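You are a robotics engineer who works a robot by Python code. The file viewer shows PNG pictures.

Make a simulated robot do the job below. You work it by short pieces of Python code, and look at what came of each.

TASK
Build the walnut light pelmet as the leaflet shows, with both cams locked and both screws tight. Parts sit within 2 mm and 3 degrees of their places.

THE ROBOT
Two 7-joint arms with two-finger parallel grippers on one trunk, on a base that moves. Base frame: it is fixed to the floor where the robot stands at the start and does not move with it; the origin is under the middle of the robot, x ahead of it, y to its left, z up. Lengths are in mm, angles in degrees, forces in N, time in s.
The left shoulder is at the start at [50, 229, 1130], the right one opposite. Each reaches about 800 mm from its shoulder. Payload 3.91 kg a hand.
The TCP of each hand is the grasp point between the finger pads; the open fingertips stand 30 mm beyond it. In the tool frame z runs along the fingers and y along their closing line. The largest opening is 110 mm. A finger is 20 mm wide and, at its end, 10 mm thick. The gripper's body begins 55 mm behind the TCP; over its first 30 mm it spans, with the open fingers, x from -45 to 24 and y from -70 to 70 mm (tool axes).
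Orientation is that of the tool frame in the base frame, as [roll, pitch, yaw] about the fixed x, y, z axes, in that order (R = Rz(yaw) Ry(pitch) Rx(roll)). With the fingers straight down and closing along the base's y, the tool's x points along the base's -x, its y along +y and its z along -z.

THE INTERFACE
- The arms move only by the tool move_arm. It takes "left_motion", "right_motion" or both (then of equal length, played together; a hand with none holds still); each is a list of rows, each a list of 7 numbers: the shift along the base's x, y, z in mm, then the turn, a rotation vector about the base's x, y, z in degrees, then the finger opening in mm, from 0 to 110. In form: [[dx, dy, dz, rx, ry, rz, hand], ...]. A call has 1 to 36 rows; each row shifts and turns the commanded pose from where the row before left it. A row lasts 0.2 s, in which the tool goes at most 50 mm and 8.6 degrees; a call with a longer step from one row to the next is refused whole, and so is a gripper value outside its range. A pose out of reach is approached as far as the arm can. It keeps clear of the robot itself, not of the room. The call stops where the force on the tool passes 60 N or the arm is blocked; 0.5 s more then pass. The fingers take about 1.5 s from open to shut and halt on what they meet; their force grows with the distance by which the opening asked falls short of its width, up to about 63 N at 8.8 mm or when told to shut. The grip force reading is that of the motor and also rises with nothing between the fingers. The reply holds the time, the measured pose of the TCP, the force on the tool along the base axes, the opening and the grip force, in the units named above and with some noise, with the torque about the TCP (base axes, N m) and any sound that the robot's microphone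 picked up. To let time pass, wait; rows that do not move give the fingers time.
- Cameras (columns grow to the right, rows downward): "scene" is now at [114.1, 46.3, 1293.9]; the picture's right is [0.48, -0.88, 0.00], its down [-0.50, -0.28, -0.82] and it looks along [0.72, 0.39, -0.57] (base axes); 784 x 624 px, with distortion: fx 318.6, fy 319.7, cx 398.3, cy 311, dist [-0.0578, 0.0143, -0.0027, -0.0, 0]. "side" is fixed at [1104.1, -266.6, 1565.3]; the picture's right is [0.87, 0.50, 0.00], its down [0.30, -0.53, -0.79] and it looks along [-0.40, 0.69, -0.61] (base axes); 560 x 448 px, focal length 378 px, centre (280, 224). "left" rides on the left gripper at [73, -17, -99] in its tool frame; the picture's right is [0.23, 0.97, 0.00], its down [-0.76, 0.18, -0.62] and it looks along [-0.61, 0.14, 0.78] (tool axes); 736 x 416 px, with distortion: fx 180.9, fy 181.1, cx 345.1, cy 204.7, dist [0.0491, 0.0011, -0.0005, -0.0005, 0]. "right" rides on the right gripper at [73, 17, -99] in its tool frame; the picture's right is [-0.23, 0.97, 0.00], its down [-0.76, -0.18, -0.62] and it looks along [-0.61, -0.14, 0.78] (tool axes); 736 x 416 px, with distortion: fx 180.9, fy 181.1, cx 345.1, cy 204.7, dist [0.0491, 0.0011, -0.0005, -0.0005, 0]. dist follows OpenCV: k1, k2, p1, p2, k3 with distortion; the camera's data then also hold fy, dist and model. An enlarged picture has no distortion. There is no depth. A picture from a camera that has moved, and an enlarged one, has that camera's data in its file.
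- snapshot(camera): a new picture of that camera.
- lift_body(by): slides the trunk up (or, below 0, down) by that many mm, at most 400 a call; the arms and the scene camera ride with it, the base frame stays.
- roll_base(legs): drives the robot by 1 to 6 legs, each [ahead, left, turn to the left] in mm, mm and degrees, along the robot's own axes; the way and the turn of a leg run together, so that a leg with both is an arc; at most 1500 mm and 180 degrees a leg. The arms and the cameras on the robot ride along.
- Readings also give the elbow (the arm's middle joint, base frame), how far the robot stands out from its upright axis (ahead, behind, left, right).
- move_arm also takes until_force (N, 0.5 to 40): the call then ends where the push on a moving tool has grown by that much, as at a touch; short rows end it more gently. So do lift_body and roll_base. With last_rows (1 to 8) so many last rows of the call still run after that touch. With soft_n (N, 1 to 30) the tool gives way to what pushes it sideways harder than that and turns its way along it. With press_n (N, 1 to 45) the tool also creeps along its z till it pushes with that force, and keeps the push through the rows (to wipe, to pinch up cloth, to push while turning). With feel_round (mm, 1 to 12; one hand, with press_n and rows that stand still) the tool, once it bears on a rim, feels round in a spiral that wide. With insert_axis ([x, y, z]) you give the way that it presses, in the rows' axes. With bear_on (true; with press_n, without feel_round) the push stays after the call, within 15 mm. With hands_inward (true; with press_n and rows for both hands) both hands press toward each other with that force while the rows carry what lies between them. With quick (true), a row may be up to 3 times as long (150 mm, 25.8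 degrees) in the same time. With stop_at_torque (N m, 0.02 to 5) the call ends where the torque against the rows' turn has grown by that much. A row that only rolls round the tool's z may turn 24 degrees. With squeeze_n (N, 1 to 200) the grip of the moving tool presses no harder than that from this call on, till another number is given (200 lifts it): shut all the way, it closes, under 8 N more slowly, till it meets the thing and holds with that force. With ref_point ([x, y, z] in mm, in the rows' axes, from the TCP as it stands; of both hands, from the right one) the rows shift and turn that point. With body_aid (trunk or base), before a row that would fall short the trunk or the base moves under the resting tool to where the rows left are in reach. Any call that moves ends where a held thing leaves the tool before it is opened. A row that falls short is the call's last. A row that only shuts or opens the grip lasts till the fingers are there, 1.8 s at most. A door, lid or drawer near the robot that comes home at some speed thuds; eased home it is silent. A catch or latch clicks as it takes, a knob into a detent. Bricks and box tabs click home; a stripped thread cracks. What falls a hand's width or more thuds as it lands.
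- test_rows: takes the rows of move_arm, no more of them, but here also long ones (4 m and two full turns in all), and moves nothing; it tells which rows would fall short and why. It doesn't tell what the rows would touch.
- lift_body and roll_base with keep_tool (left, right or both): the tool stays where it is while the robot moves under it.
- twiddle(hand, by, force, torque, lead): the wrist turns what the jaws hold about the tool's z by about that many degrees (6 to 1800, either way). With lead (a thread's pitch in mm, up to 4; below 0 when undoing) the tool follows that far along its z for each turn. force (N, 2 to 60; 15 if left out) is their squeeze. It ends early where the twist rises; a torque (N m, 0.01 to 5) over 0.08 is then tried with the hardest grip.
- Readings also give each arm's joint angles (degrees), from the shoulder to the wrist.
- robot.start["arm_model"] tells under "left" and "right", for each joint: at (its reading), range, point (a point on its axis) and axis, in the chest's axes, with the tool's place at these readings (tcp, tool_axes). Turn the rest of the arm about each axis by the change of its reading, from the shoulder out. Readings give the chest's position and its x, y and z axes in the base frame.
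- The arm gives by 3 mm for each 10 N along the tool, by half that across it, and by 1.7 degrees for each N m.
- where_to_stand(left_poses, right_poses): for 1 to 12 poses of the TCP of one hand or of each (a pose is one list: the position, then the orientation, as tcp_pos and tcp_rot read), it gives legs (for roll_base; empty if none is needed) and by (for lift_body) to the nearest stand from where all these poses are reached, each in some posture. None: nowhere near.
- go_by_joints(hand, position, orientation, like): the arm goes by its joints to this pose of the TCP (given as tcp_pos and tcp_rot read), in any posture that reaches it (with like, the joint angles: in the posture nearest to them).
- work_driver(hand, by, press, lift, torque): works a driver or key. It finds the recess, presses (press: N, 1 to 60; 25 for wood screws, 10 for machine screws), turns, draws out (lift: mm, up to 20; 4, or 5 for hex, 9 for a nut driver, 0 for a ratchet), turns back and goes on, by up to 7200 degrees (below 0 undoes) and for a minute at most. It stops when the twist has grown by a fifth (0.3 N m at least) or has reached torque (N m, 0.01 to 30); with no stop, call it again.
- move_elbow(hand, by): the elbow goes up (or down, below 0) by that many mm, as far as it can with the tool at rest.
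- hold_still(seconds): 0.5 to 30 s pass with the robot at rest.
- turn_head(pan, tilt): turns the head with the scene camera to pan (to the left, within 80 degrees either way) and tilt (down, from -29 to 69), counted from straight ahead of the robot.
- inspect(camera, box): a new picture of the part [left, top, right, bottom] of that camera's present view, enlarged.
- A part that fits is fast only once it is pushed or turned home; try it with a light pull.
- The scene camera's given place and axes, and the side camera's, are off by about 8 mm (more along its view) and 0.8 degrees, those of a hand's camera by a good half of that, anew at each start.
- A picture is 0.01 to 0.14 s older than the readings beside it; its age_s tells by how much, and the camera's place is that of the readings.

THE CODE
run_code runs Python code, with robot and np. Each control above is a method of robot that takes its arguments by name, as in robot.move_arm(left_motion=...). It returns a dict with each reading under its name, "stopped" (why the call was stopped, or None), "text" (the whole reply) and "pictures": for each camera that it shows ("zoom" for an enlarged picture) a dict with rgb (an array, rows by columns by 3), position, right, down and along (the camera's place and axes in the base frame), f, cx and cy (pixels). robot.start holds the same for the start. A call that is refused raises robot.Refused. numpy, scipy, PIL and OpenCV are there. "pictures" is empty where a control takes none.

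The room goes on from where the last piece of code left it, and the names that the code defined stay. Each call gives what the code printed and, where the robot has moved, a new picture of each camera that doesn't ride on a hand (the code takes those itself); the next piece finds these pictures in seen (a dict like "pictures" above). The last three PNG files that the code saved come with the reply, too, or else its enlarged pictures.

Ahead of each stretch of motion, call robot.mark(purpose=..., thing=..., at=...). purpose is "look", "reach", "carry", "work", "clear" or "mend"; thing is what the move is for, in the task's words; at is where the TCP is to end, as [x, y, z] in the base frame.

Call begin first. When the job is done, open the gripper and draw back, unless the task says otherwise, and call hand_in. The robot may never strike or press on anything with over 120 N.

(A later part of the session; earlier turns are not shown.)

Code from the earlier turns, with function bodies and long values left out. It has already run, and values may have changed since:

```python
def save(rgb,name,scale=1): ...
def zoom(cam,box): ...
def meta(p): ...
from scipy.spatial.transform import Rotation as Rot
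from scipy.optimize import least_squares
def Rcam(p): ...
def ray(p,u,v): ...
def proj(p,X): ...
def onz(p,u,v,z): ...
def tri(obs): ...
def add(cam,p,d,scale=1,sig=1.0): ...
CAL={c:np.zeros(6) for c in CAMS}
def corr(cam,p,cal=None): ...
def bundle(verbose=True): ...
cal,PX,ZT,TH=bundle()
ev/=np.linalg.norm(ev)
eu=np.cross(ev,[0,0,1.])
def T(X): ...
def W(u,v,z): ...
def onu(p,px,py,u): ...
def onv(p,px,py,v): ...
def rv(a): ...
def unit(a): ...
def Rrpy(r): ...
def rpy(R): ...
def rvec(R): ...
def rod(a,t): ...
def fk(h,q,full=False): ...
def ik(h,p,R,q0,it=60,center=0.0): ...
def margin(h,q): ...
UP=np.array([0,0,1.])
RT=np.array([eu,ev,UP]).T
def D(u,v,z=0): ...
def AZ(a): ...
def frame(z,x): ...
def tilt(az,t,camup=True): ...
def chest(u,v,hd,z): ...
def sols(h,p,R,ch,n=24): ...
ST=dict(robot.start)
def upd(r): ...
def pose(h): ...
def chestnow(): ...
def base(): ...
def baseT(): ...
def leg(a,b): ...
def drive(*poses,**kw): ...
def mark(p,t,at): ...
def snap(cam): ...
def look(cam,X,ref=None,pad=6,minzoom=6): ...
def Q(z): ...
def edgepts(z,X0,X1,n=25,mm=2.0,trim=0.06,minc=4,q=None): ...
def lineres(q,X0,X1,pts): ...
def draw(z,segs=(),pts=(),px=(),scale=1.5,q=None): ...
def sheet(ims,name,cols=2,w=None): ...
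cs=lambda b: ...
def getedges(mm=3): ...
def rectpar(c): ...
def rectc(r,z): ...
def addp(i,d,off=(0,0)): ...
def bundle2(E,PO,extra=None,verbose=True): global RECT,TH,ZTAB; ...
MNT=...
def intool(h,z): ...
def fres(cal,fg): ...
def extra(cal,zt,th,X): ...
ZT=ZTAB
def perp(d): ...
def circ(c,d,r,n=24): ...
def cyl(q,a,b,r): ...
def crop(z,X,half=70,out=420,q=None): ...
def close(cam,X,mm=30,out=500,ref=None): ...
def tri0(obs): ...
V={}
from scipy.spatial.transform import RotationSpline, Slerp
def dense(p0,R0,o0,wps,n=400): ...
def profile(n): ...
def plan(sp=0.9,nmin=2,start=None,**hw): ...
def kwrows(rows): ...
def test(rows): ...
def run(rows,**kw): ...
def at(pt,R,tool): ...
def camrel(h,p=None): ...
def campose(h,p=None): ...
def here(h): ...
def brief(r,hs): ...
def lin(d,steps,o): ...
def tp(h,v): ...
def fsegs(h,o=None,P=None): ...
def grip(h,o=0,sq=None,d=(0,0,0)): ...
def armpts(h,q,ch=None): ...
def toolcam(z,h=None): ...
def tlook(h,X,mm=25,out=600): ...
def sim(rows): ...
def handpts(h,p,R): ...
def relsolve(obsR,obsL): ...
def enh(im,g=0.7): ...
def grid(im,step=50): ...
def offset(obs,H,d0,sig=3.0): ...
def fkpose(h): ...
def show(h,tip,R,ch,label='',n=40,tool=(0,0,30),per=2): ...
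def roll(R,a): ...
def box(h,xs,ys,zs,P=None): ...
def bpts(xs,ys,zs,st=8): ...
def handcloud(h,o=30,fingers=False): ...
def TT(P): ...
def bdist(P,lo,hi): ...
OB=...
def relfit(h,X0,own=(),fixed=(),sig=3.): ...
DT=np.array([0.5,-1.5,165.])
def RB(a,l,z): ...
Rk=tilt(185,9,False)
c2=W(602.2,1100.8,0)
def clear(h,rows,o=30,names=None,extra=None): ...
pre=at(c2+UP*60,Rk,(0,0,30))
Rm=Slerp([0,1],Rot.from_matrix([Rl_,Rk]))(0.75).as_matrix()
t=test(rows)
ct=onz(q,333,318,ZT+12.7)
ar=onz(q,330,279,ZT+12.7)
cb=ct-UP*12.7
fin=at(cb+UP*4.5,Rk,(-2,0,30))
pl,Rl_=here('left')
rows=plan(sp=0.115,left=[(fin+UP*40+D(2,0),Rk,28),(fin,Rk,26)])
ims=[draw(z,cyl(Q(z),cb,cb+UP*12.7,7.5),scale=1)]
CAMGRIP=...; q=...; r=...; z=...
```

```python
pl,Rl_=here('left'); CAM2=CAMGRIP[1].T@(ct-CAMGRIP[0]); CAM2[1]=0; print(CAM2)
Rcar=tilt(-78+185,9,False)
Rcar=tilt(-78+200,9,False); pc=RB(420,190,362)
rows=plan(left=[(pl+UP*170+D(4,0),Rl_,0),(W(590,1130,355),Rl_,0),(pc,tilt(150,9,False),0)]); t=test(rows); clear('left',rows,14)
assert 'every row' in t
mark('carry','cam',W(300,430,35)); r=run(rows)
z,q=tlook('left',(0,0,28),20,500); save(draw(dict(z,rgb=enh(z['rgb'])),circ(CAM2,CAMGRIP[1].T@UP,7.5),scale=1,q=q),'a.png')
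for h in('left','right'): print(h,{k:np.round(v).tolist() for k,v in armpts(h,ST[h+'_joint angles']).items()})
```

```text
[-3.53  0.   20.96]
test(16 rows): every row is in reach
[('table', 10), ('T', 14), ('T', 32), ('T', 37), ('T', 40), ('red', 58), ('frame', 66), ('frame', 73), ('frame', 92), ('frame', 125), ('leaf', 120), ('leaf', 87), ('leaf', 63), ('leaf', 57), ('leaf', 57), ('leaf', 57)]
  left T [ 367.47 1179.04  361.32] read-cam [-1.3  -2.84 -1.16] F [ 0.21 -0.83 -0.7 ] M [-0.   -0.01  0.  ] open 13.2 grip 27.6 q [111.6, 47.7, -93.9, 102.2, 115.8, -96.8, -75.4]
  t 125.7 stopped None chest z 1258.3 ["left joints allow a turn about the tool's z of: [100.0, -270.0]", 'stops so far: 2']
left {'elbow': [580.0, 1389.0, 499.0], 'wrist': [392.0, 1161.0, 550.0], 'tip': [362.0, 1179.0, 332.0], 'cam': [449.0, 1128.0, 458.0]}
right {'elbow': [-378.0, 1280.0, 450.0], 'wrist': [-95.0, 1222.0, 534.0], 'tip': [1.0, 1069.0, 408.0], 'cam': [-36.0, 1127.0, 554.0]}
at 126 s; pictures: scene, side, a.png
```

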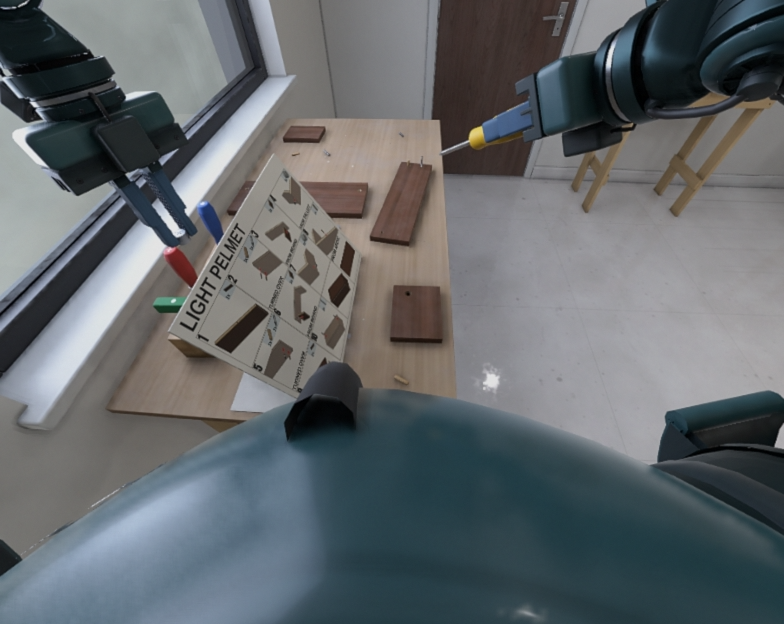

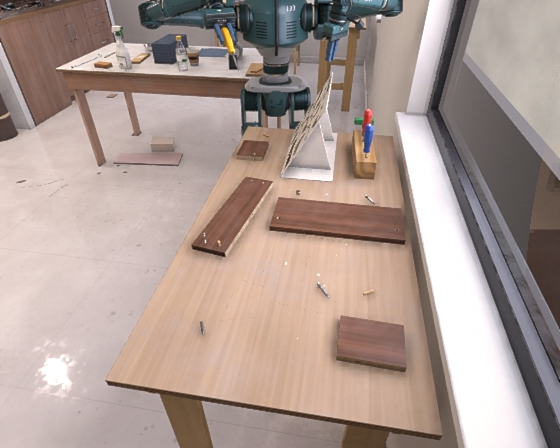

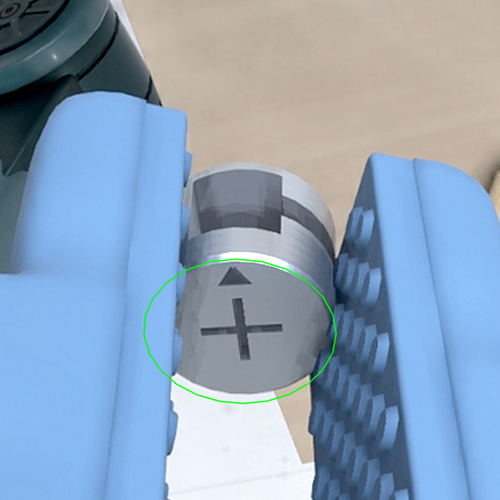

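```python
r=drive((-170,1545,-45),(-275,1250,-12),(-205,400,0))
for h in('left','right'): print(h,{k:np.round(v).tolist() for k,v in armpts(h,ST[h+'_joint angles']).items()})
z=close('side',PX['Rs']+UP*20,36,600); V['side']=z; save(grid(draw(dict(z,rgb=enh(z['rgb'])),cyl(Q(z),PX['Rs'],PX['Rs']+UP*34.7,3.3),scale=1)),'a.png')
```

```text
drive [[-122. -235.   33.]
 [  49. -314.   33.]
 [ 159. -840.   12.]] -> [-211.62  404.89   -0.37] None
left {'elbow': [50.0, 850.0, 497.0], 'wrist': [232.0, 616.0, 548.0], 'tip': [208.0, 592.0, 331.0], 'cam': [276.0, 666.0, 456.0]}
right {'elbow': [-49.0, -109.0, 448.0], 'wrist': [68.0, 154.0, 532.0], 'tip': [238.0, 215.0, 406.0], 'cam': [173.0, 192.0, 552.0]}
at 139 s; pictures: scene, side, a.png
```

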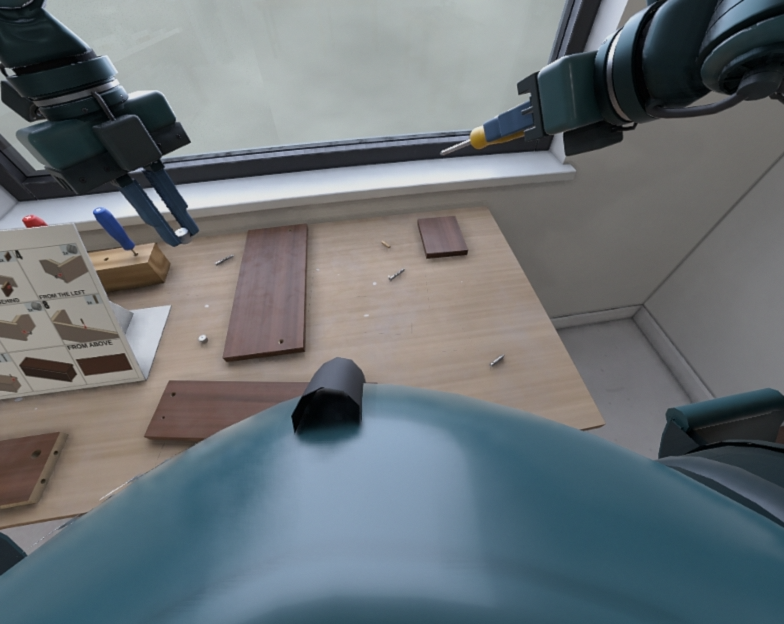

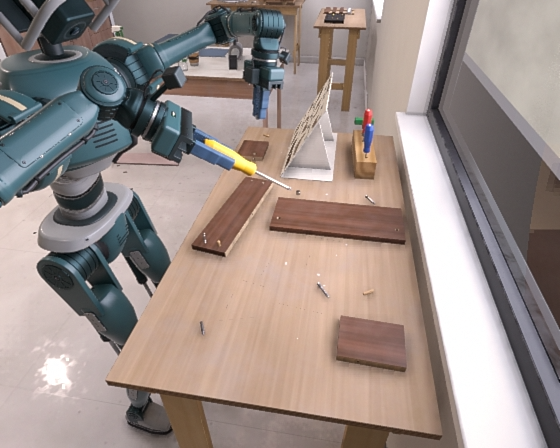

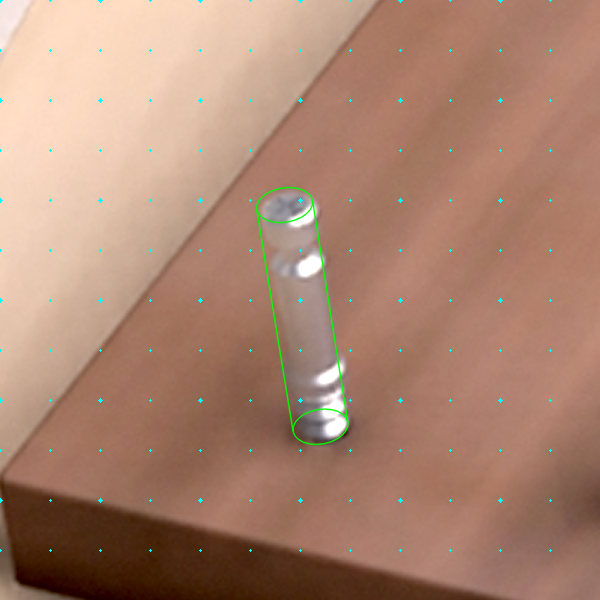

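```python
Rs_=tilt(180,9,False); CP=W(305,450,0); pl,Rl_=here('left')
fin=at(CP+UP*12.7,Rs_,CAM2)
rows=plan(left=[(fin+UP*110+ev*20,Rs_,0),(fin+UP*7,Rs_,0)]); t=test(rows); assert 'every row' in t
mark('carry','cam',fin); r=run(rows)
r=run({'left':lin(-UP,[1.5]*3+[1]*10,0)},until_force=2.5); print(T(tp('left',CAM2)))
r=run({'left':np.array([[0,0,0,0,0,0,26.]])})
BHEAD=PX['Rs']+UP*34.5
Rh=tilt(-90,40,False); hp=W(130,545,TH); ph=at(hp+UP*7,Rh,(10,0,30))
Rv=frame(-UP,AZ(170)); pin=at(BHEAD+UP*14,Rv,DT); pl,Rl_=here('left'); pr,Rr_=here('right')
rows=plan(left=[(pl+UP*60,Rl_,26),(ph+UP*70+D(20,10),Rh,5),(ph,Rh,0)],right=[(pin+UP*90+D(40,-100),frame(-UP,AZ(100)),0),(pin+UP*30,Rv,0),(pin,Rv,0)])
t=test(rows); s=sim(rows)
drv=np.array([[0,0,z] for z in range(30,170,10)],float)
def gap(rows,ex={}):
    s=sim(rows); from scipy.spatial import cKDTree
    cl={h:np.vstack([handcloud(h,20,True)]+([ex[h]] if h in ex else [])) for h in('left','right')}; n=len(next(iter(s.values())))
    for h in cl: s.setdefault(h,[here(h)]*n)
    print('gap',[round(float(cKDTree(a[0]+cl['left']@a[1].T).query(b[0]+cl['right']@b[1].T)[0].min())) for a,b in zip(s['left'],s['right'])])
gap(rows,{'right':drv}); print([np.round(T(a+b@DT)).tolist() for a,b in s['right']][-10:])
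```

```text
test(13 rows): every row is in reach
  left T [313.21 450.76  38.41] read-cam [-0.18 -3.66  0.94] F [-0.15  0.17  0.2 ] M [-0.01  0.01  0.  ] open 13.2 grip 27.6 q [74.9, 4.9, -103.0, 49.8, 94.0, -75.8, -134.4]
  t 141.7 stopped None chest z 1256.7 ["left joints allow a turn about the tool's z of: [30.0, -310.0]", 'stops so far: 2']
  left T [314.96 449.33  32.98] read-cam [-0.67 -4.22 -0.83] F [ 0.04  0.09 -0.1 ] M [0.03 0.03 0.02] open 13.2 grip 27.4 q [74.1, 4.2, -102.8, 48.2, 93.7, -75.5, -135.2]
  t 143.8 stopped stopped in row 8 (left hand): the force on the tool changed by as much as was asked; the commanded pose now lies on the row's line, as far along as the tool got chest z 1256.6 ["left joints allow a turn about the tool's z of: [30.0, -310.0]", 'stops so far: 2', "stopped in row 8 (left hand): the force on the tool changed by as much as was asked; the commanded pose now lies on the row's line, as far along as the tool got"]
[308.18 449.35  12.84]
  left T [314.88 450.88  32.86] read-cam [-1.14 -4.16 -1.61] F [ 1.43 -0.45  0.3 ] M [-0.01 -0.02 -0.01] open 25.8 grip 0.0 q [74.1, 4.3, -102.8, 48.2, 93.7, -75.5, -135.2]
  t 144.5 stopped None chest z 1256.7 ['left_mean force: [-0.38, 0.0, 0.13]', 'right_mean force: [-0.06, 0.22, -0.45]', "left joints allow a turn about the tool's z of: [30.0, -310.0]", 'stops so far: 2']
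test(26 rows): every row is in reach
gap [171, 155, 140, 138, 138, 135, 138, 144, 149, 153, 161, 169, 177, 185, 189, 187, 181, 174, 165, 156, 148, 139, 129, 121, 115, 114]
[[101.0, 358.0, 139.0], [96.0, 367.0, 132.0], [92.0, 377.0, 126.0], [88.0, 387.0, 120.0], [84.0, 397.0, 114.0], [80.0, 407.0, 108.0], [76.0, 417.0, 102.0], [73.0, 425.0, 93.0], [73.0, 426.0, 73.0], [73.0, 426.0, 66.0]]
at 145 s; pictures: scene, side
```

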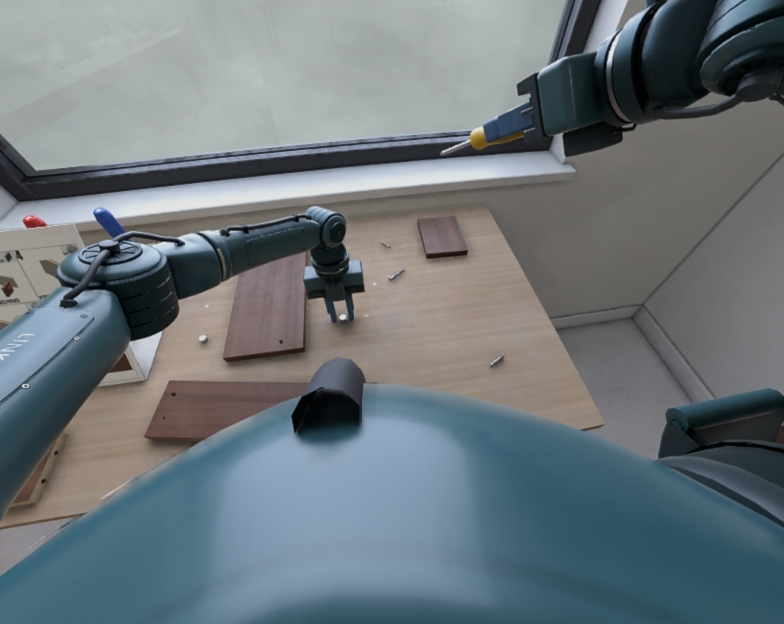

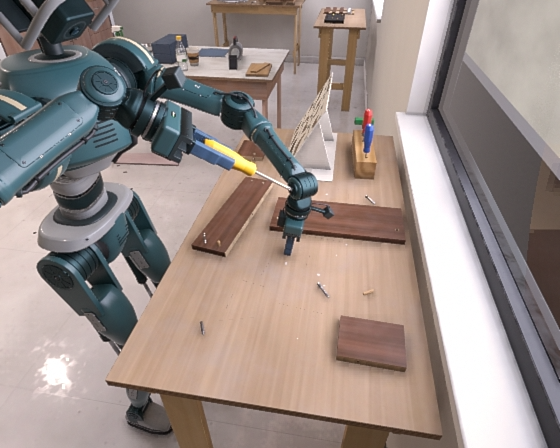

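```python
for h,new in(('left',np.array([73.,-17,-99])),('right',np.array([73.,17,-99]))):
    CAL[h]=CAL[h].copy(); CAL[h][:3]+=Rcam(MNT[h]).T@(MNT[h]['position']-new); MNT[h]['position']=new
pl,Rl_=here('left'); pr,Rr_=here('right')
rows=plan(left=[(pl+UP*60,Rl_,26),(ph+UP*70+D(20,10),Rh,5),(ph,Rh,0)],right=[(pin+UP*90+D(40,-100),frame(-UP,AZ(100)),0),(pin+UP*30,Rv,0),(pin,Rv,0)])
mark('reach','cam bolt',pin-UP*14); r=run(rows)
r=run({'left':lin(-UP,[2]*9,0)},until_force=4)
r=run({'left':np.zeros((6,7))},press_n=16,insert_axis=[0,0,-1],bear_on=True)
ims=[]
for cam in('left','right','side'):
    z=close(cam,BHEAD+UP*6,18,600); V[cam]=z; ims.append(grid(enh(z['rgb'])))
sheet(ims,'a.png',3)
```

```text
left T [128.47 556.42  51.02] read-cam [-0.   -0.21  2.33] F [-0.32  0.55  0.2 ] M [0.03 0.01 0.01] open 0.1 grip 47.8 q [61.2, 62.5, -100.3, 114.2, 96.3, -33.2, -54.9]
  right T [ 73.27 428.05 230.67] read-cam [ 0.74 -0.57 -1.22] F [ 0.01  0.85 -0.9 ] M [-0.01 -0.02  0.02] open 30.4 grip 63.1 q [92.0, 11.1, -91.2, 118.7, -88.7, 88.2, -62.8]
  t 150.0 stopped None chest z 1258.1 ["left joints allow a turn about the tool's z of: [110.0, -260.0]", "right joints allow a turn about the tool's z of: [230.0, -100.0]", 'stops so far: 2']
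  left T [128.87 555.66  46.37] read-cam [-0.73 -0.3   0.59] F [ 0.04 -0.45 -0.1 ] M [-0.03  0.02  0.01] open 0.1 grip 48.4 q [60.4, 61.9, -100.3, 113.3, 96.1, -32.8, -55.3]
  t 151.6 stopped stopped in row 6 (left hand): the force on the tool changed by as much as was asked; the commanded pose now lies on the row's line, as far along as the tool got chest z 1258.1 ["left joints allow a turn about the tool's z of: [110.0, -230.0]", 'stops so far: 2', "stopped in row 6 (left hand): the force on the tool changed by as much as was asked; the commanded pose now lies on the row's line, as far along as the tool got"]
  left T [129.3  556.18  47.64] read-cam [-1.12 -0.72 -0.79] F [-2.97  3.4  15.4 ] M [-0.07  0.11 -0.04] open 0.1 grip 48.4 q [60.0, 62.0, -99.9, 113.0, 97.0, -32.6, -56.6]
  t 153.0 stopped None chest z 1258.3 ['left_mean force: [-3.33, 1.88, 14.57]', 'left_still pressing with: 16', 'right_mean force: [-0.07, -0.17, -0.79]', "left joints allow a turn about the tool's z of: [110.0, -270.0]", 'stops so far: 2']
at 153 s; pictures: scene, side, a.png
```

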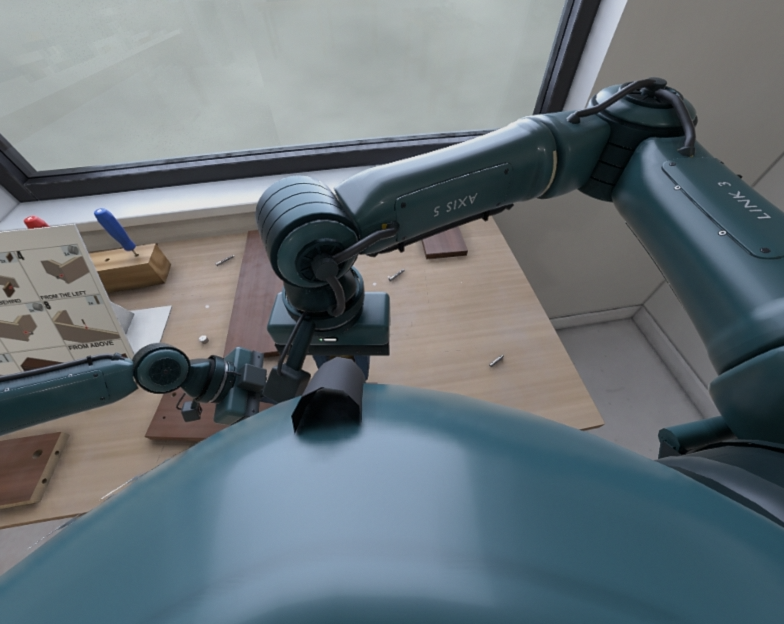

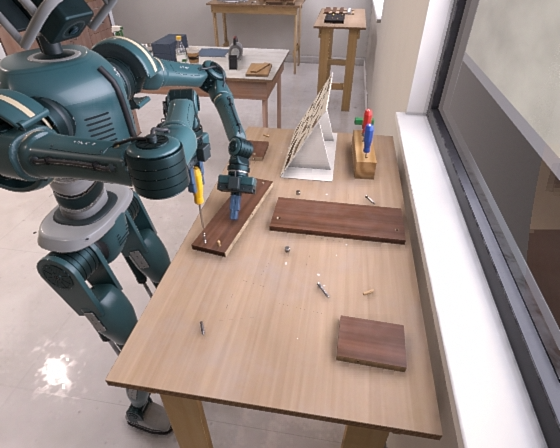

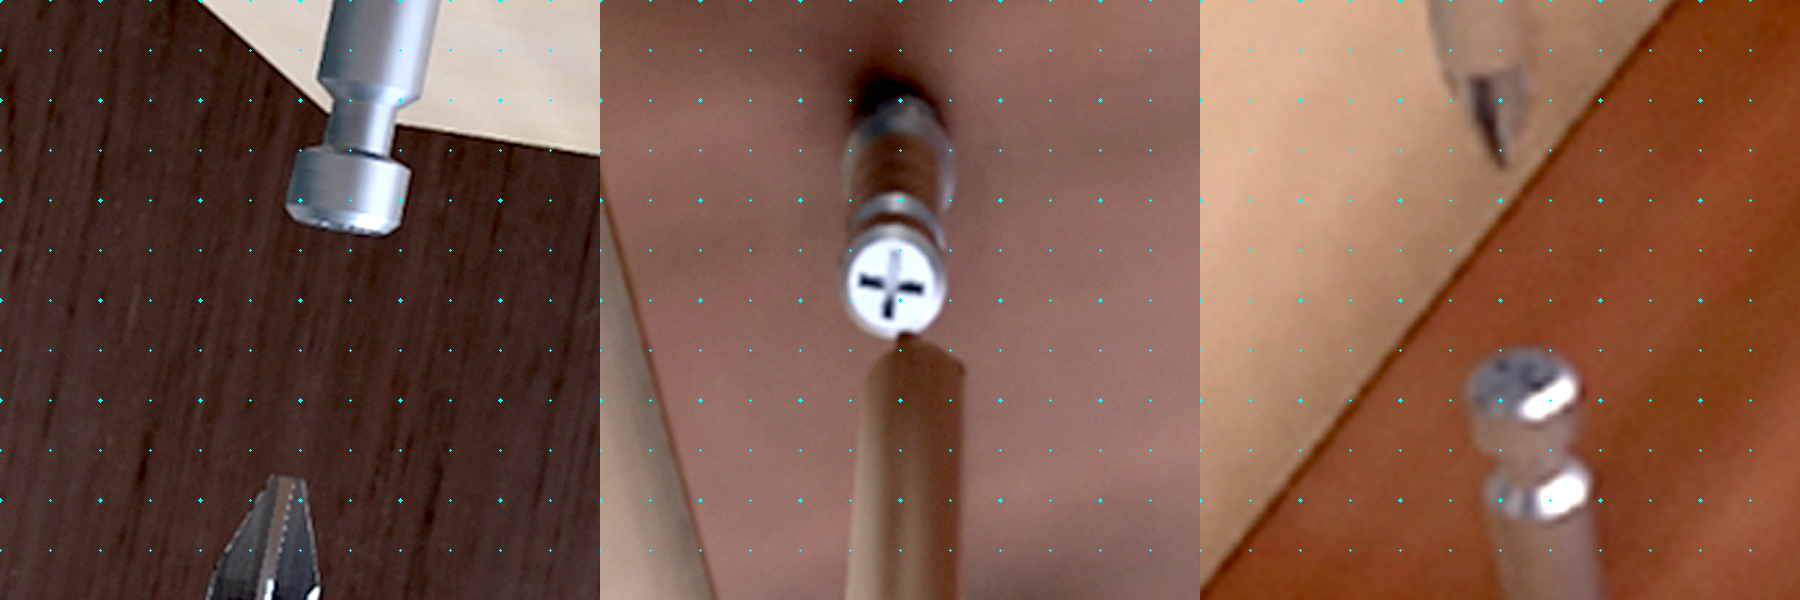

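```python
dl=offset([(V['left'],(342,226),(288,477)),(V['right'],(292,285),(316,350)),(V['side'],(320,379),(310,160))],BHEAD,BHEAD-tp('right',DT))
pr,Rr_=here('right'); print('tip in tool',Rr_.T@(BHEAD-dl-pr))
mark('work','cam bolt',pr+dl-UP*9)
r=run(plan(sp=0.12,right=[(pr+dl+UP*5,Rr_,0)]))
r=upd(robot.work_driver(hand='right',by=1500,press=22,lift=4,torque=0.9)); brief(r,['right','left'])
ims=[]
for cam in('left','side'):
    z=close(cam,PX['Rs']+UP*18,26,700); V[cam]=z; ims.append(grid(enh(z['rgb'])))
sheet(ims,'a.png')
```

```text
offset [ -0.34  -1.93 -15.23] prior [  0.    -0.2  -13.48] res [ 0.71  0.18  1.21  0.42 -1.91  0.56  0.1  -0.58 -0.58]
tip in tool [  0.46   0.27 163.26]
  right T [ 73.38 425.69 219.49] read-cam [-0.53 -0.65 -0.13] F [0.2  0.78 0.  ] M [-0.01  0.03  0.  ] open 30.4 grip 63.2 q [91.0, 11.5, -92.5, 119.0, -90.3, 87.4, -62.9]
  t 154.7 stopped None chest z 1258.3 ['left_still pressing with: 16', "right joints allow a turn about the tool's z of: [230.0, -100.0]", 'stops so far: 2']
  right T [ 72.15 426.84 212.97] read-cam [-1.01 -2.32  0.19] F [ 0.93 -0.36 -0.8 ] M [-0.03 -0.02 -0.01] open 30.4 grip 63.3 q [76.6, 10.9, -82.4, 119.1, -99.0, 100.5, 127.7]
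  left T [128.8  556.09  46.33] read-cam [ 0.83 -0.77 -0.67] F [-1.83  2.75 16.7 ] M [-0.16  0.01 -0.01] open 0.1 grip 47.8 q [59.7, 61.8, -99.7, 112.9, 96.9, -32.5, -56.6]
  t 211.3 stopped None chest z 1258.7 ['left_still pressing with: 16', 'stops so far: 2', 'turned: 917.0']
at 211 s; pictures: scene, side, a.png
```

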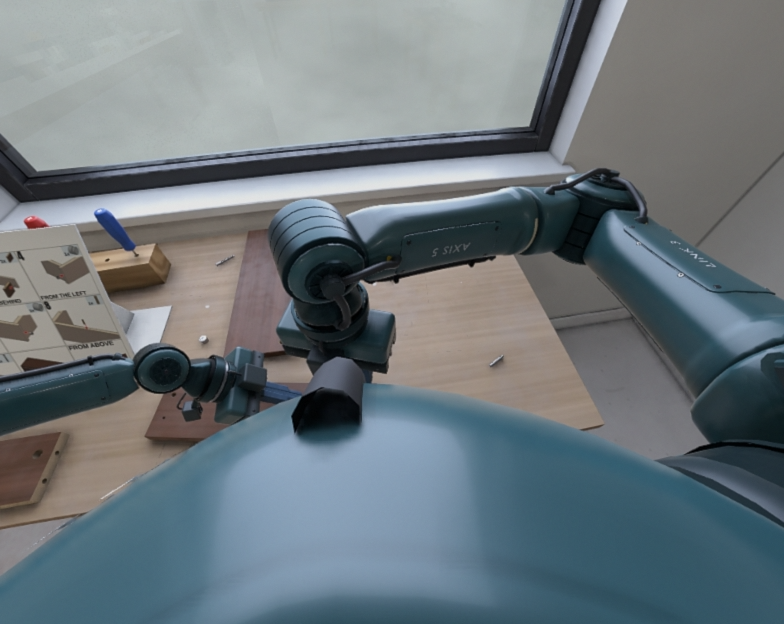

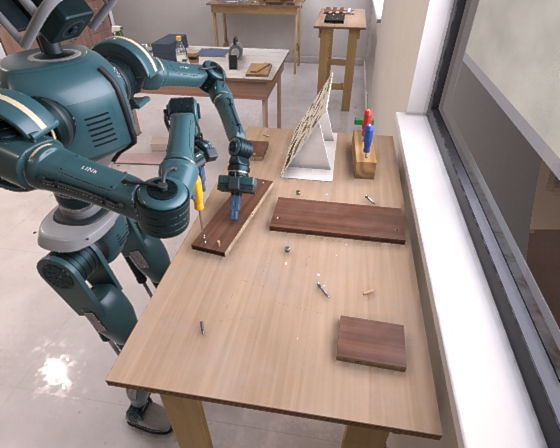

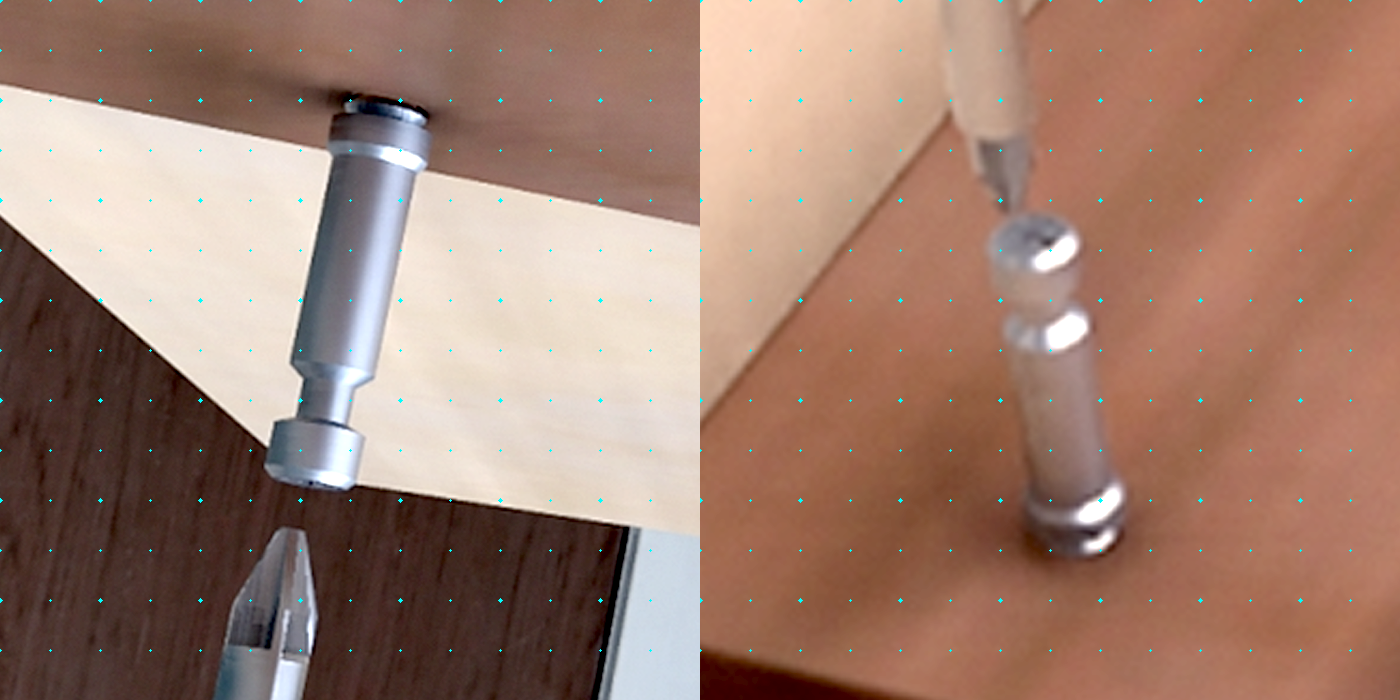

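```python
r=upd(robot.work_driver(hand='right',by=540,press=22,lift=4,torque=0.9)); brief(r,['right','left'])
ims=[]
for cam in('left','side'):
    z=close(cam,PX['Rs']+UP*18,26,700); V[cam]=z; ims.append(grid(enh(z['rgb'])))
sheet(ims,'a.png')
```

```text
right T [ 71.97 425.01 203.38] read-cam [-0.   -0.59 -0.72] F [-0.27 -0.43 -0.1 ] M [-0.01  0.05  0.04] open 26.5 grip 63.3 q [78.6, 12.0, -84.8, 120.0, -99.0, 97.0, 72.6]
  left T [129.05 555.89  46.34] read-cam [ 0.91 -0.8  -0.69] F [-1.    2.96 15.4 ] M [-0.12  0.09  0.  ] open 0.1 grip 48.5 q [60.1, 62.3, -99.3, 113.5, 96.8, -33.0, -56.0]
  t 232.2 stopped the bit climbs out: the screw is home, or wants a harder push chest z 1254.7 ['left_still pressing with: 16', 'stops so far: 2', 'turned: 314.0']
at 232 s; pictures: scene, side, a.png
```

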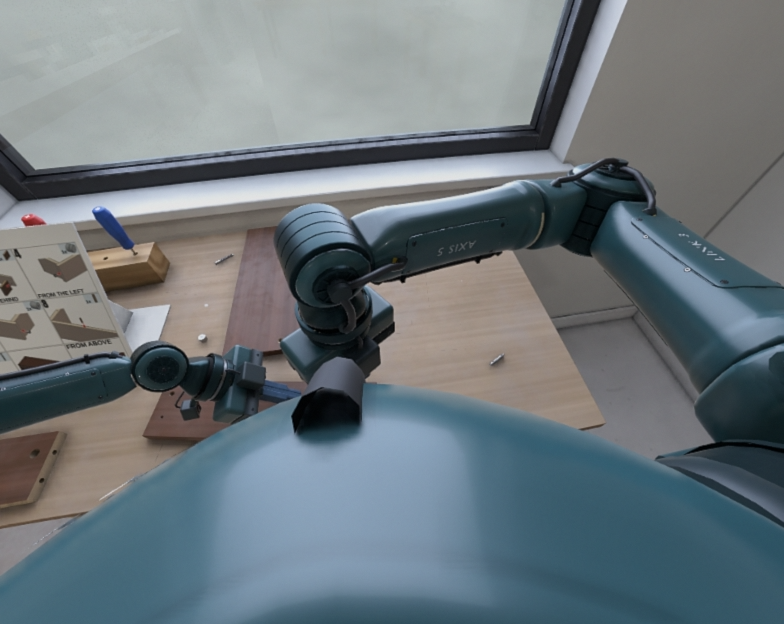

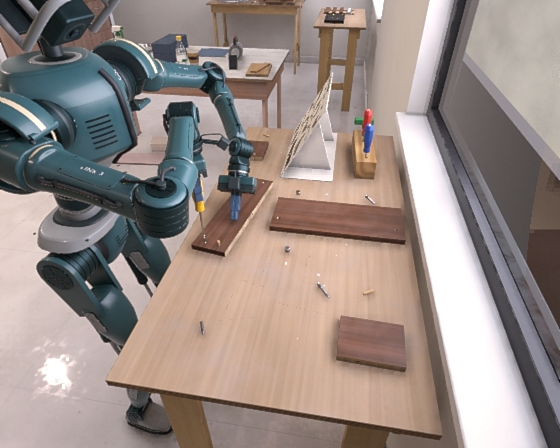

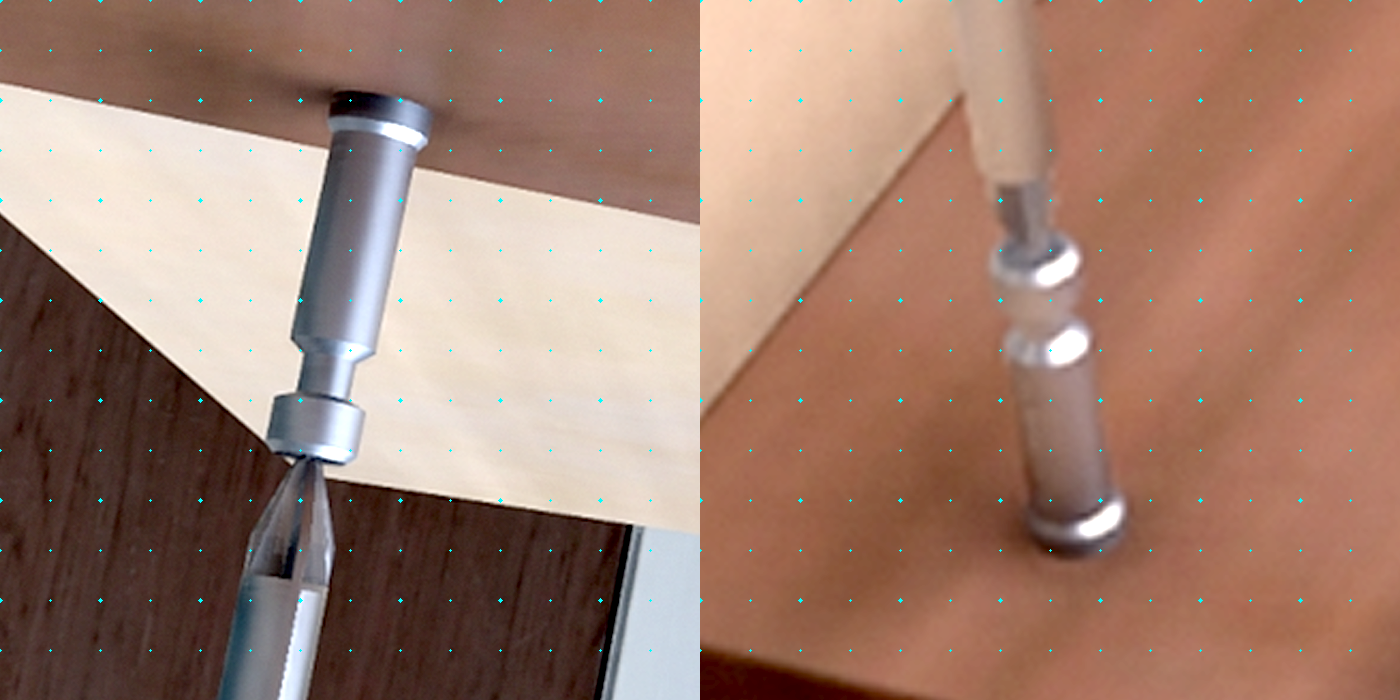

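```python
pr,Rr_=here('right'); pl,Rl_=here('left'); print('x az',np.degrees(np.arctan2(Rr_[:,0]@ev,Rr_[:,0]@eu)),'lean',Rr_[:,2]@RT*57.3)
BTOP=onv(Q(V['left']),310,456,426.2); print('bolt top',T(BTOP))
DT=Rr_.T@(PX['Rs']+UP*26.7-pr); print(DT)
def swing(R,z):
    "R with its z turned the short way onto z"
    a=np.cross(R[:,2],z); s=np.linalg.norm(a)
    return R if s<1e-9 else rod(a/s,np.arctan2(s,R[:,2]@z))@R
Rw=swing(Rr_,tilt(15,50)[:,2]); pw=RB(400,-300,400)
Rl2=tilt(-35,48,True); plw=RB(450,170,300)
rows=plan(right=[(pr+UP*60,Rr_,0),(pw,Rw,0)],left=[(pl+UP*70,Rl_,20),(W(200,570,210),frame(tilt(-65,42)[:,2],AZ(20)),70),(plw,Rl2,110)]); t=test(rows); gap(rows,{'right':drv})
ch=chest(-225,130,0,1125)
show('left',W(535,169.5,1),tilt(-2.5,55,True),ch,'S2 pick',tool=(-10,0,30))
show('left',W(94,422,90),tilt(-100,35,False),ch,'S2 place',tool=(-10,0,30))
show('left',W(308,450,4),tilt(18,40,False),ch,'cam pick',tool=(10,0,30))
show('left',W(72,412,41),tilt(80,50,True),ch,'cam ins',tool=(10,0,30))
```

```text
x az 33.83172762402489 lean [  0.41   1.08 -57.29]
bolt top [ 71.37 426.2   43.83]
[ -1.42   1.25 159.1 ]
test(24 rows): every row is in reach
gap [108, 107, 110, 118, 131, 148, 162, 174, 188, 202, 217, 232, 248, 264, 281, 298, 316, 333, 349, 366, 380, 393, 401, 404]
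S2 pick left 24 sols
   m25 [  74.    2.  -88.   41.   29.  -42. -116.] elbow [123. 351. 198.]
   m25 [  78.    2.  -99.   41.   36.  -39. -110.] elbow [128. 350. 215.]
   m12 [  73.    2.  -86.   41. -152.   42.   63.] elbow [122. 351. 195.]
   m8 [  71.    2.  -80.   41. -156.   43.   60.] elbow [119. 349. 186.]
S2 place left 36 sols
   m27 [ -8.  82.   9. 117. 117. -85. -75.] elbow [-161.  667.  244.]
   m27 [-27.  88.  24. 117. 121. -80. -77.] elbow [-160.  669.  273.]
   m27 [-16.  86.  14. 117. -60.  81. 104.] elbow [-161.  669.  264.]
   m27 [-34.  88.  31. 117. -59.  79. 102.] elbow [-160.  669.  276.]
cam pick left 26 sols
   m32 [ 30.  48. -33. 112.  24. -83.  55.] elbow [-54. 582. 106.]
   m31 [ 28.  46. -30. 112.  23. -84.  52.] elbow [-56. 574.  95.]
   m3 [ 25. -20.  25. 112. 159.  86. 164.] elbow [-33. 263.  26.]
   m2 [ 26. -21.  27. 112. 158.  85. 163.] elbow [-30. 256.  30.]
cam ins left 23 sols
   m9 [ 105.   26. -131.  135.   82. -106.    8.] elbow [105. 479. 345.]
   m3 [  -7.  -16.  -22.  135.  -79. -112. -127.] elbow [-193.  266.  -12.]
   m5 [ -8. -18. -21. 135. 100. 110.  53.] elbow [-197.  255.   -8.]
   m4 [ -8. -19. -21. 135. 100. 109.  53.] elbow [-197.  254.   -7.]
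at 232 s; pictures: scene, side
```

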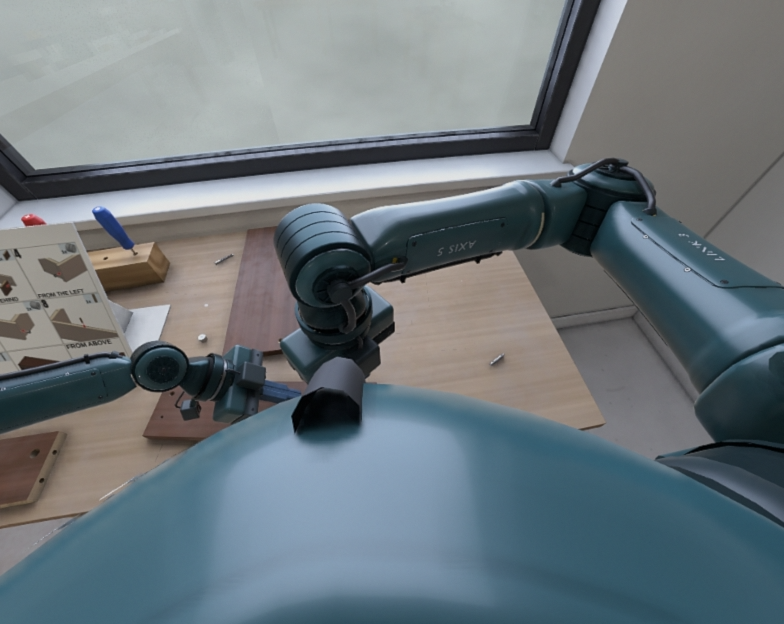

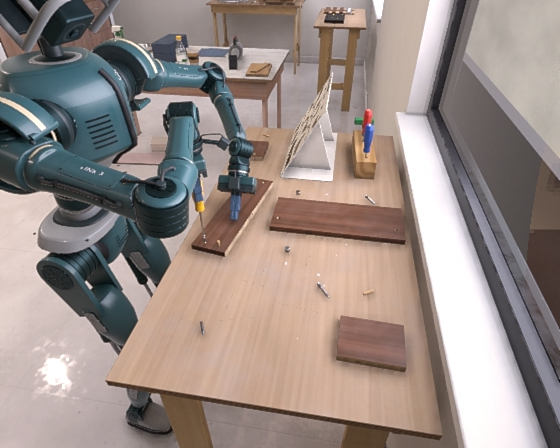

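```python
mark('clear','cam bolt',plw); r=run(rows)
mark('reach','end piece',W(510,170,30))
r=drive((-222,145,0)); r=upd(robot.lift_body(by=-135)); brief(r,['left','right'])
def fitrect(pics,r0,z,mm=2.5,fixsize=True,verbose=True,edges=range(4)):
    r=np.array(r0,float)
    for it,m in enumerate((mm,1.2)):
        c=rectc(r,z); Ed=[(Q(p),i,edgepts(p,c[i],c[(i+1)%4],mm=m)) for p in pics for i in edges]; Ed=[e for e in Ed if len(e[2])]
        def f(x):
            rr=np.r_[x[:3],r[3:] if fixsize else x[3:5]]; c=rectc(rr,z)
            return np.concatenate([lineres(q,c[i],c[(i+1)%4],p)*np.linalg.norm(c[i]-q['position'])/q['f'] for q,i,p in Ed])
        s=least_squares(f,r[:3] if fixsize else r,loss='soft_l1',f_scale=0.3); r[:len(s.x)]=s.x
    if verbose: print('rect',r,np.degrees(r[2]),'rms',np.sqrt(np.mean(s.fun**2)),[(i,len(p)) for q,i,p in Ed])
    return r
def rsegs(r,z): c=rectc(r,z); return [(c[i],c[(i+1)%4]) for i in range(4)]
zs=look('scene',cs('s2'),pad=8); zd=look('side',cs('s2'),pad=8)
for z in(zs,zd): fitrect([z],RECT['s2'],ZT+TH,fixsize=False)
zf=look('side',[PX['C'],PX['D'],PX['Fd']],pad=6); zg=look('scene',[PX['C'],PX['D'],PX['Fd']],pad=6)
sheet([draw(zs,rsegs(RECT['s2'],ZT+TH),scale=1),draw(zg,rsegs(RECT['front'],ZT+TH),scale=1)],'a.png')
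```

```text
right T [187.3  102.06 401.26] read-cam [-1.25  1.08 -0.31] F [ 0.59  0.42 -1.7 ] M [ 0.02  0.05 -0.01] open 26.5 grip 63.2 q [84.1, 91.6, -57.3, 136.9, -97.1, 65.8, 16.5]
  left T [241.14 570.79 292.61] read-cam [-1.7   0.89 -0.36] F [ 0.14 -0.48 -0.4 ] M [ 0.03 -0.02 -0.02] open 109.9 grip 0.1 q [88.2, 68.1, -87.1, 132.2, 61.8, -50.6, -140.0]
  t 238.0 stopped None chest z 1255.3 ["left joints allow a turn about the tool's z of: [30.0, -320.0]", "right joints allow a turn about the tool's z of: [150.0, -180.0]", 'stops so far: 2']
drive [[ -10. -260.    0.]] -> [-220.79  156.87    0.03] stopped in leg 1: the robot was blocked (the scanner: something stands in the base's way); the commanded pose is now the measured one
  left T [228.76 329.12 159.03] read-cam [-1.81 -0.75 -0.67] F [ 0.09 -0.04  0.3 ] M [ 0.02 -0.02 -0.01] open 109.9 grip 0.1 q [87.8, 68.1, -87.0, 132.2, 61.5, -50.5, -140.0]
  right T [ 178.03 -140.45  266.44] read-cam [-0.56 -1.54 -1.69] F [-0.32  0.02 -0.7 ] M [0.01 0.04 0.01] open 26.5 grip 62.6 q [82.7, 91.8, -56.4, 137.1, -97.4, 65.3, 16.6]
  t 247.1 stopped None chest z 1123.2 ['stops so far: 3']
rect [ 531.66  169.27   -0.04  142.06 -106.96] -2.4818110407209657 rms 0.03590780745835747 [(0, 16), (1, 25), (2, 25), (3, 25)]
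rect [ 531.58  169.58   -0.04  142.06 -106.88] -2.5055858220379315 rms 0.05577413303788271 [(0, 25), (1, 25), (2, 25), (3, 23)]
at 247 s; pictures: scene, side, a.png
```

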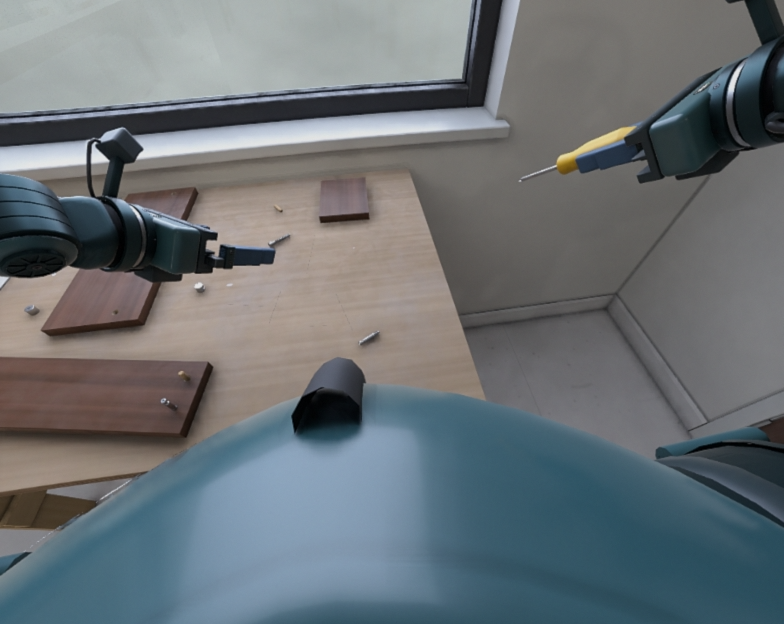

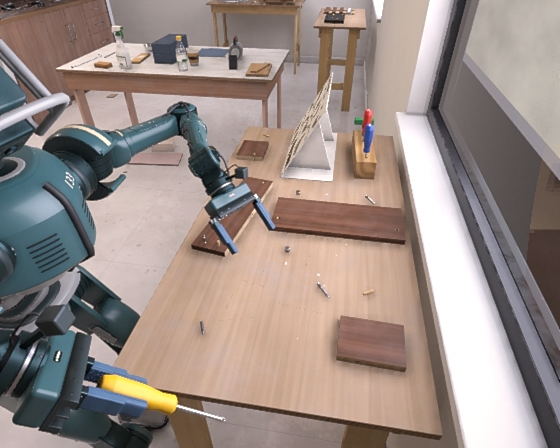

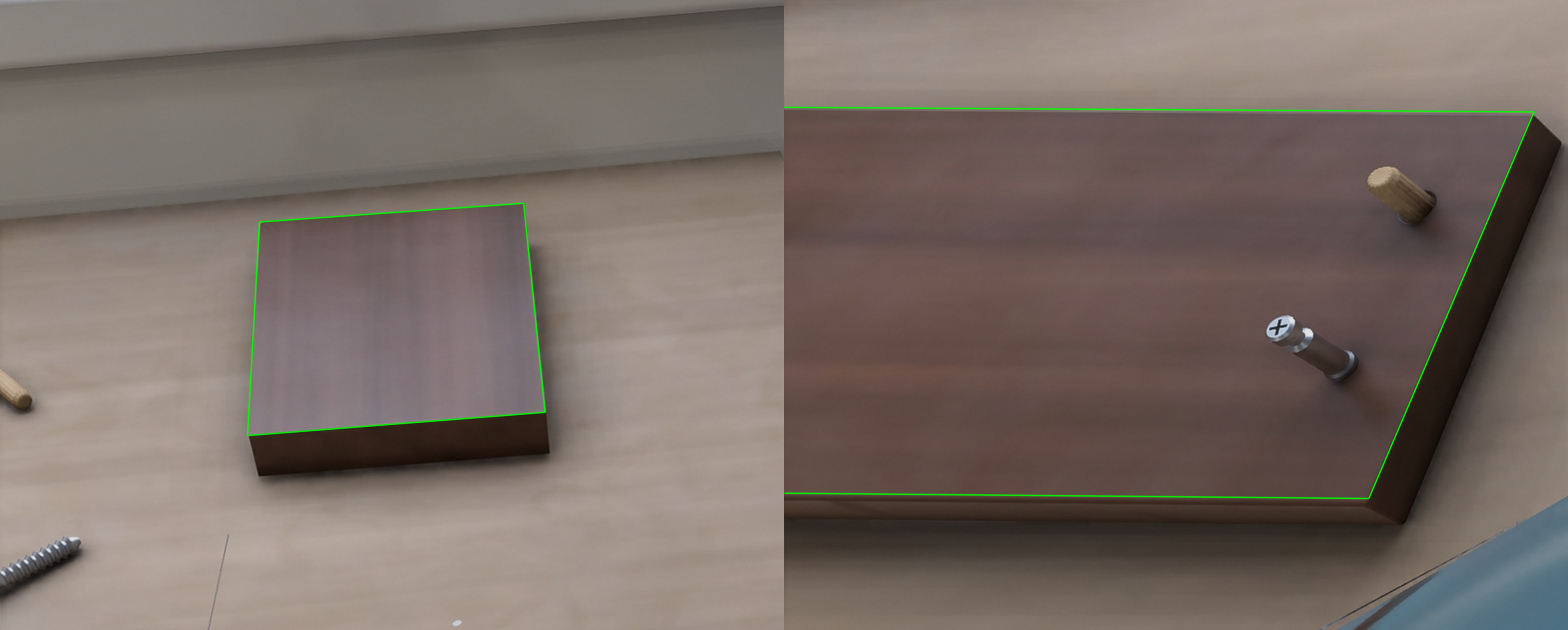

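```python
r2=RECT['s2']; az2=np.degrees(r2[2]); Rg=tilt(az2,55,True); gc=W(r2[0],r2[1],0)+AZ(az2)*(-2)
pre=at(gc+UP*25,Rg,(-10,0,30))
rows=plan(left=[(pre+UP*50+D(-50,10),Rg,110),(pre,Rg,110)]); t=test(rows); assert 'every row' in t
r=run(rows)
zl=look('left',cs('s2'),pad=25); rl=fitrect([zl],r2,ZT+TH,mm=4); rl2=fitrect([zl],rl,ZT+TH,fixsize=False)
p,R=here('left'); c=rectc(rl2,ZT+TH); print('corners in tool',(c-p)@R)
save(draw(zl,rsegs(rl2,ZT+TH)+fsegs('left'),scale=1.8),'a.png')
```

```text
test(12 rows): every row is in reach
  left T [510.1  169.92  50.63] read-cam [-1.68 -1.36 -0.28] F [ 0.06 -0.67  0.4 ] M [0.03 0.03 0.02] open 109.9 grip 0.0 q [76.0, 0.0, -87.9, 43.6, 29.9, -46.2, -114.6]
  t 249.9 stopped None chest z 1123.2 ["left joints allow a turn about the tool's z of: [70.0, -300.0]", 'stops so far: 3']
rect [ 532.99  168.69   -0.05  142.01 -106.9 ] -2.6677755114131165 rms 0.37624417284331413 [(0, 23), (1, 25), (2, 23), (3, 8)]
rect [ 533.26  168.74   -0.05  141.26 -107.64] -2.5907154819745446 rms 0.07111818173471006 [(0, 23), (1, 25), (2, 23), (3, 6)]
corners in tool [[-54.3  -53.69 -19.89]
 [ 26.89 -53.8   95.7 ]
 [ 26.84  53.84  95.84]
 [-54.35  53.95 -19.75]]
at 250 s; pictures: scene, side, a.png
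```

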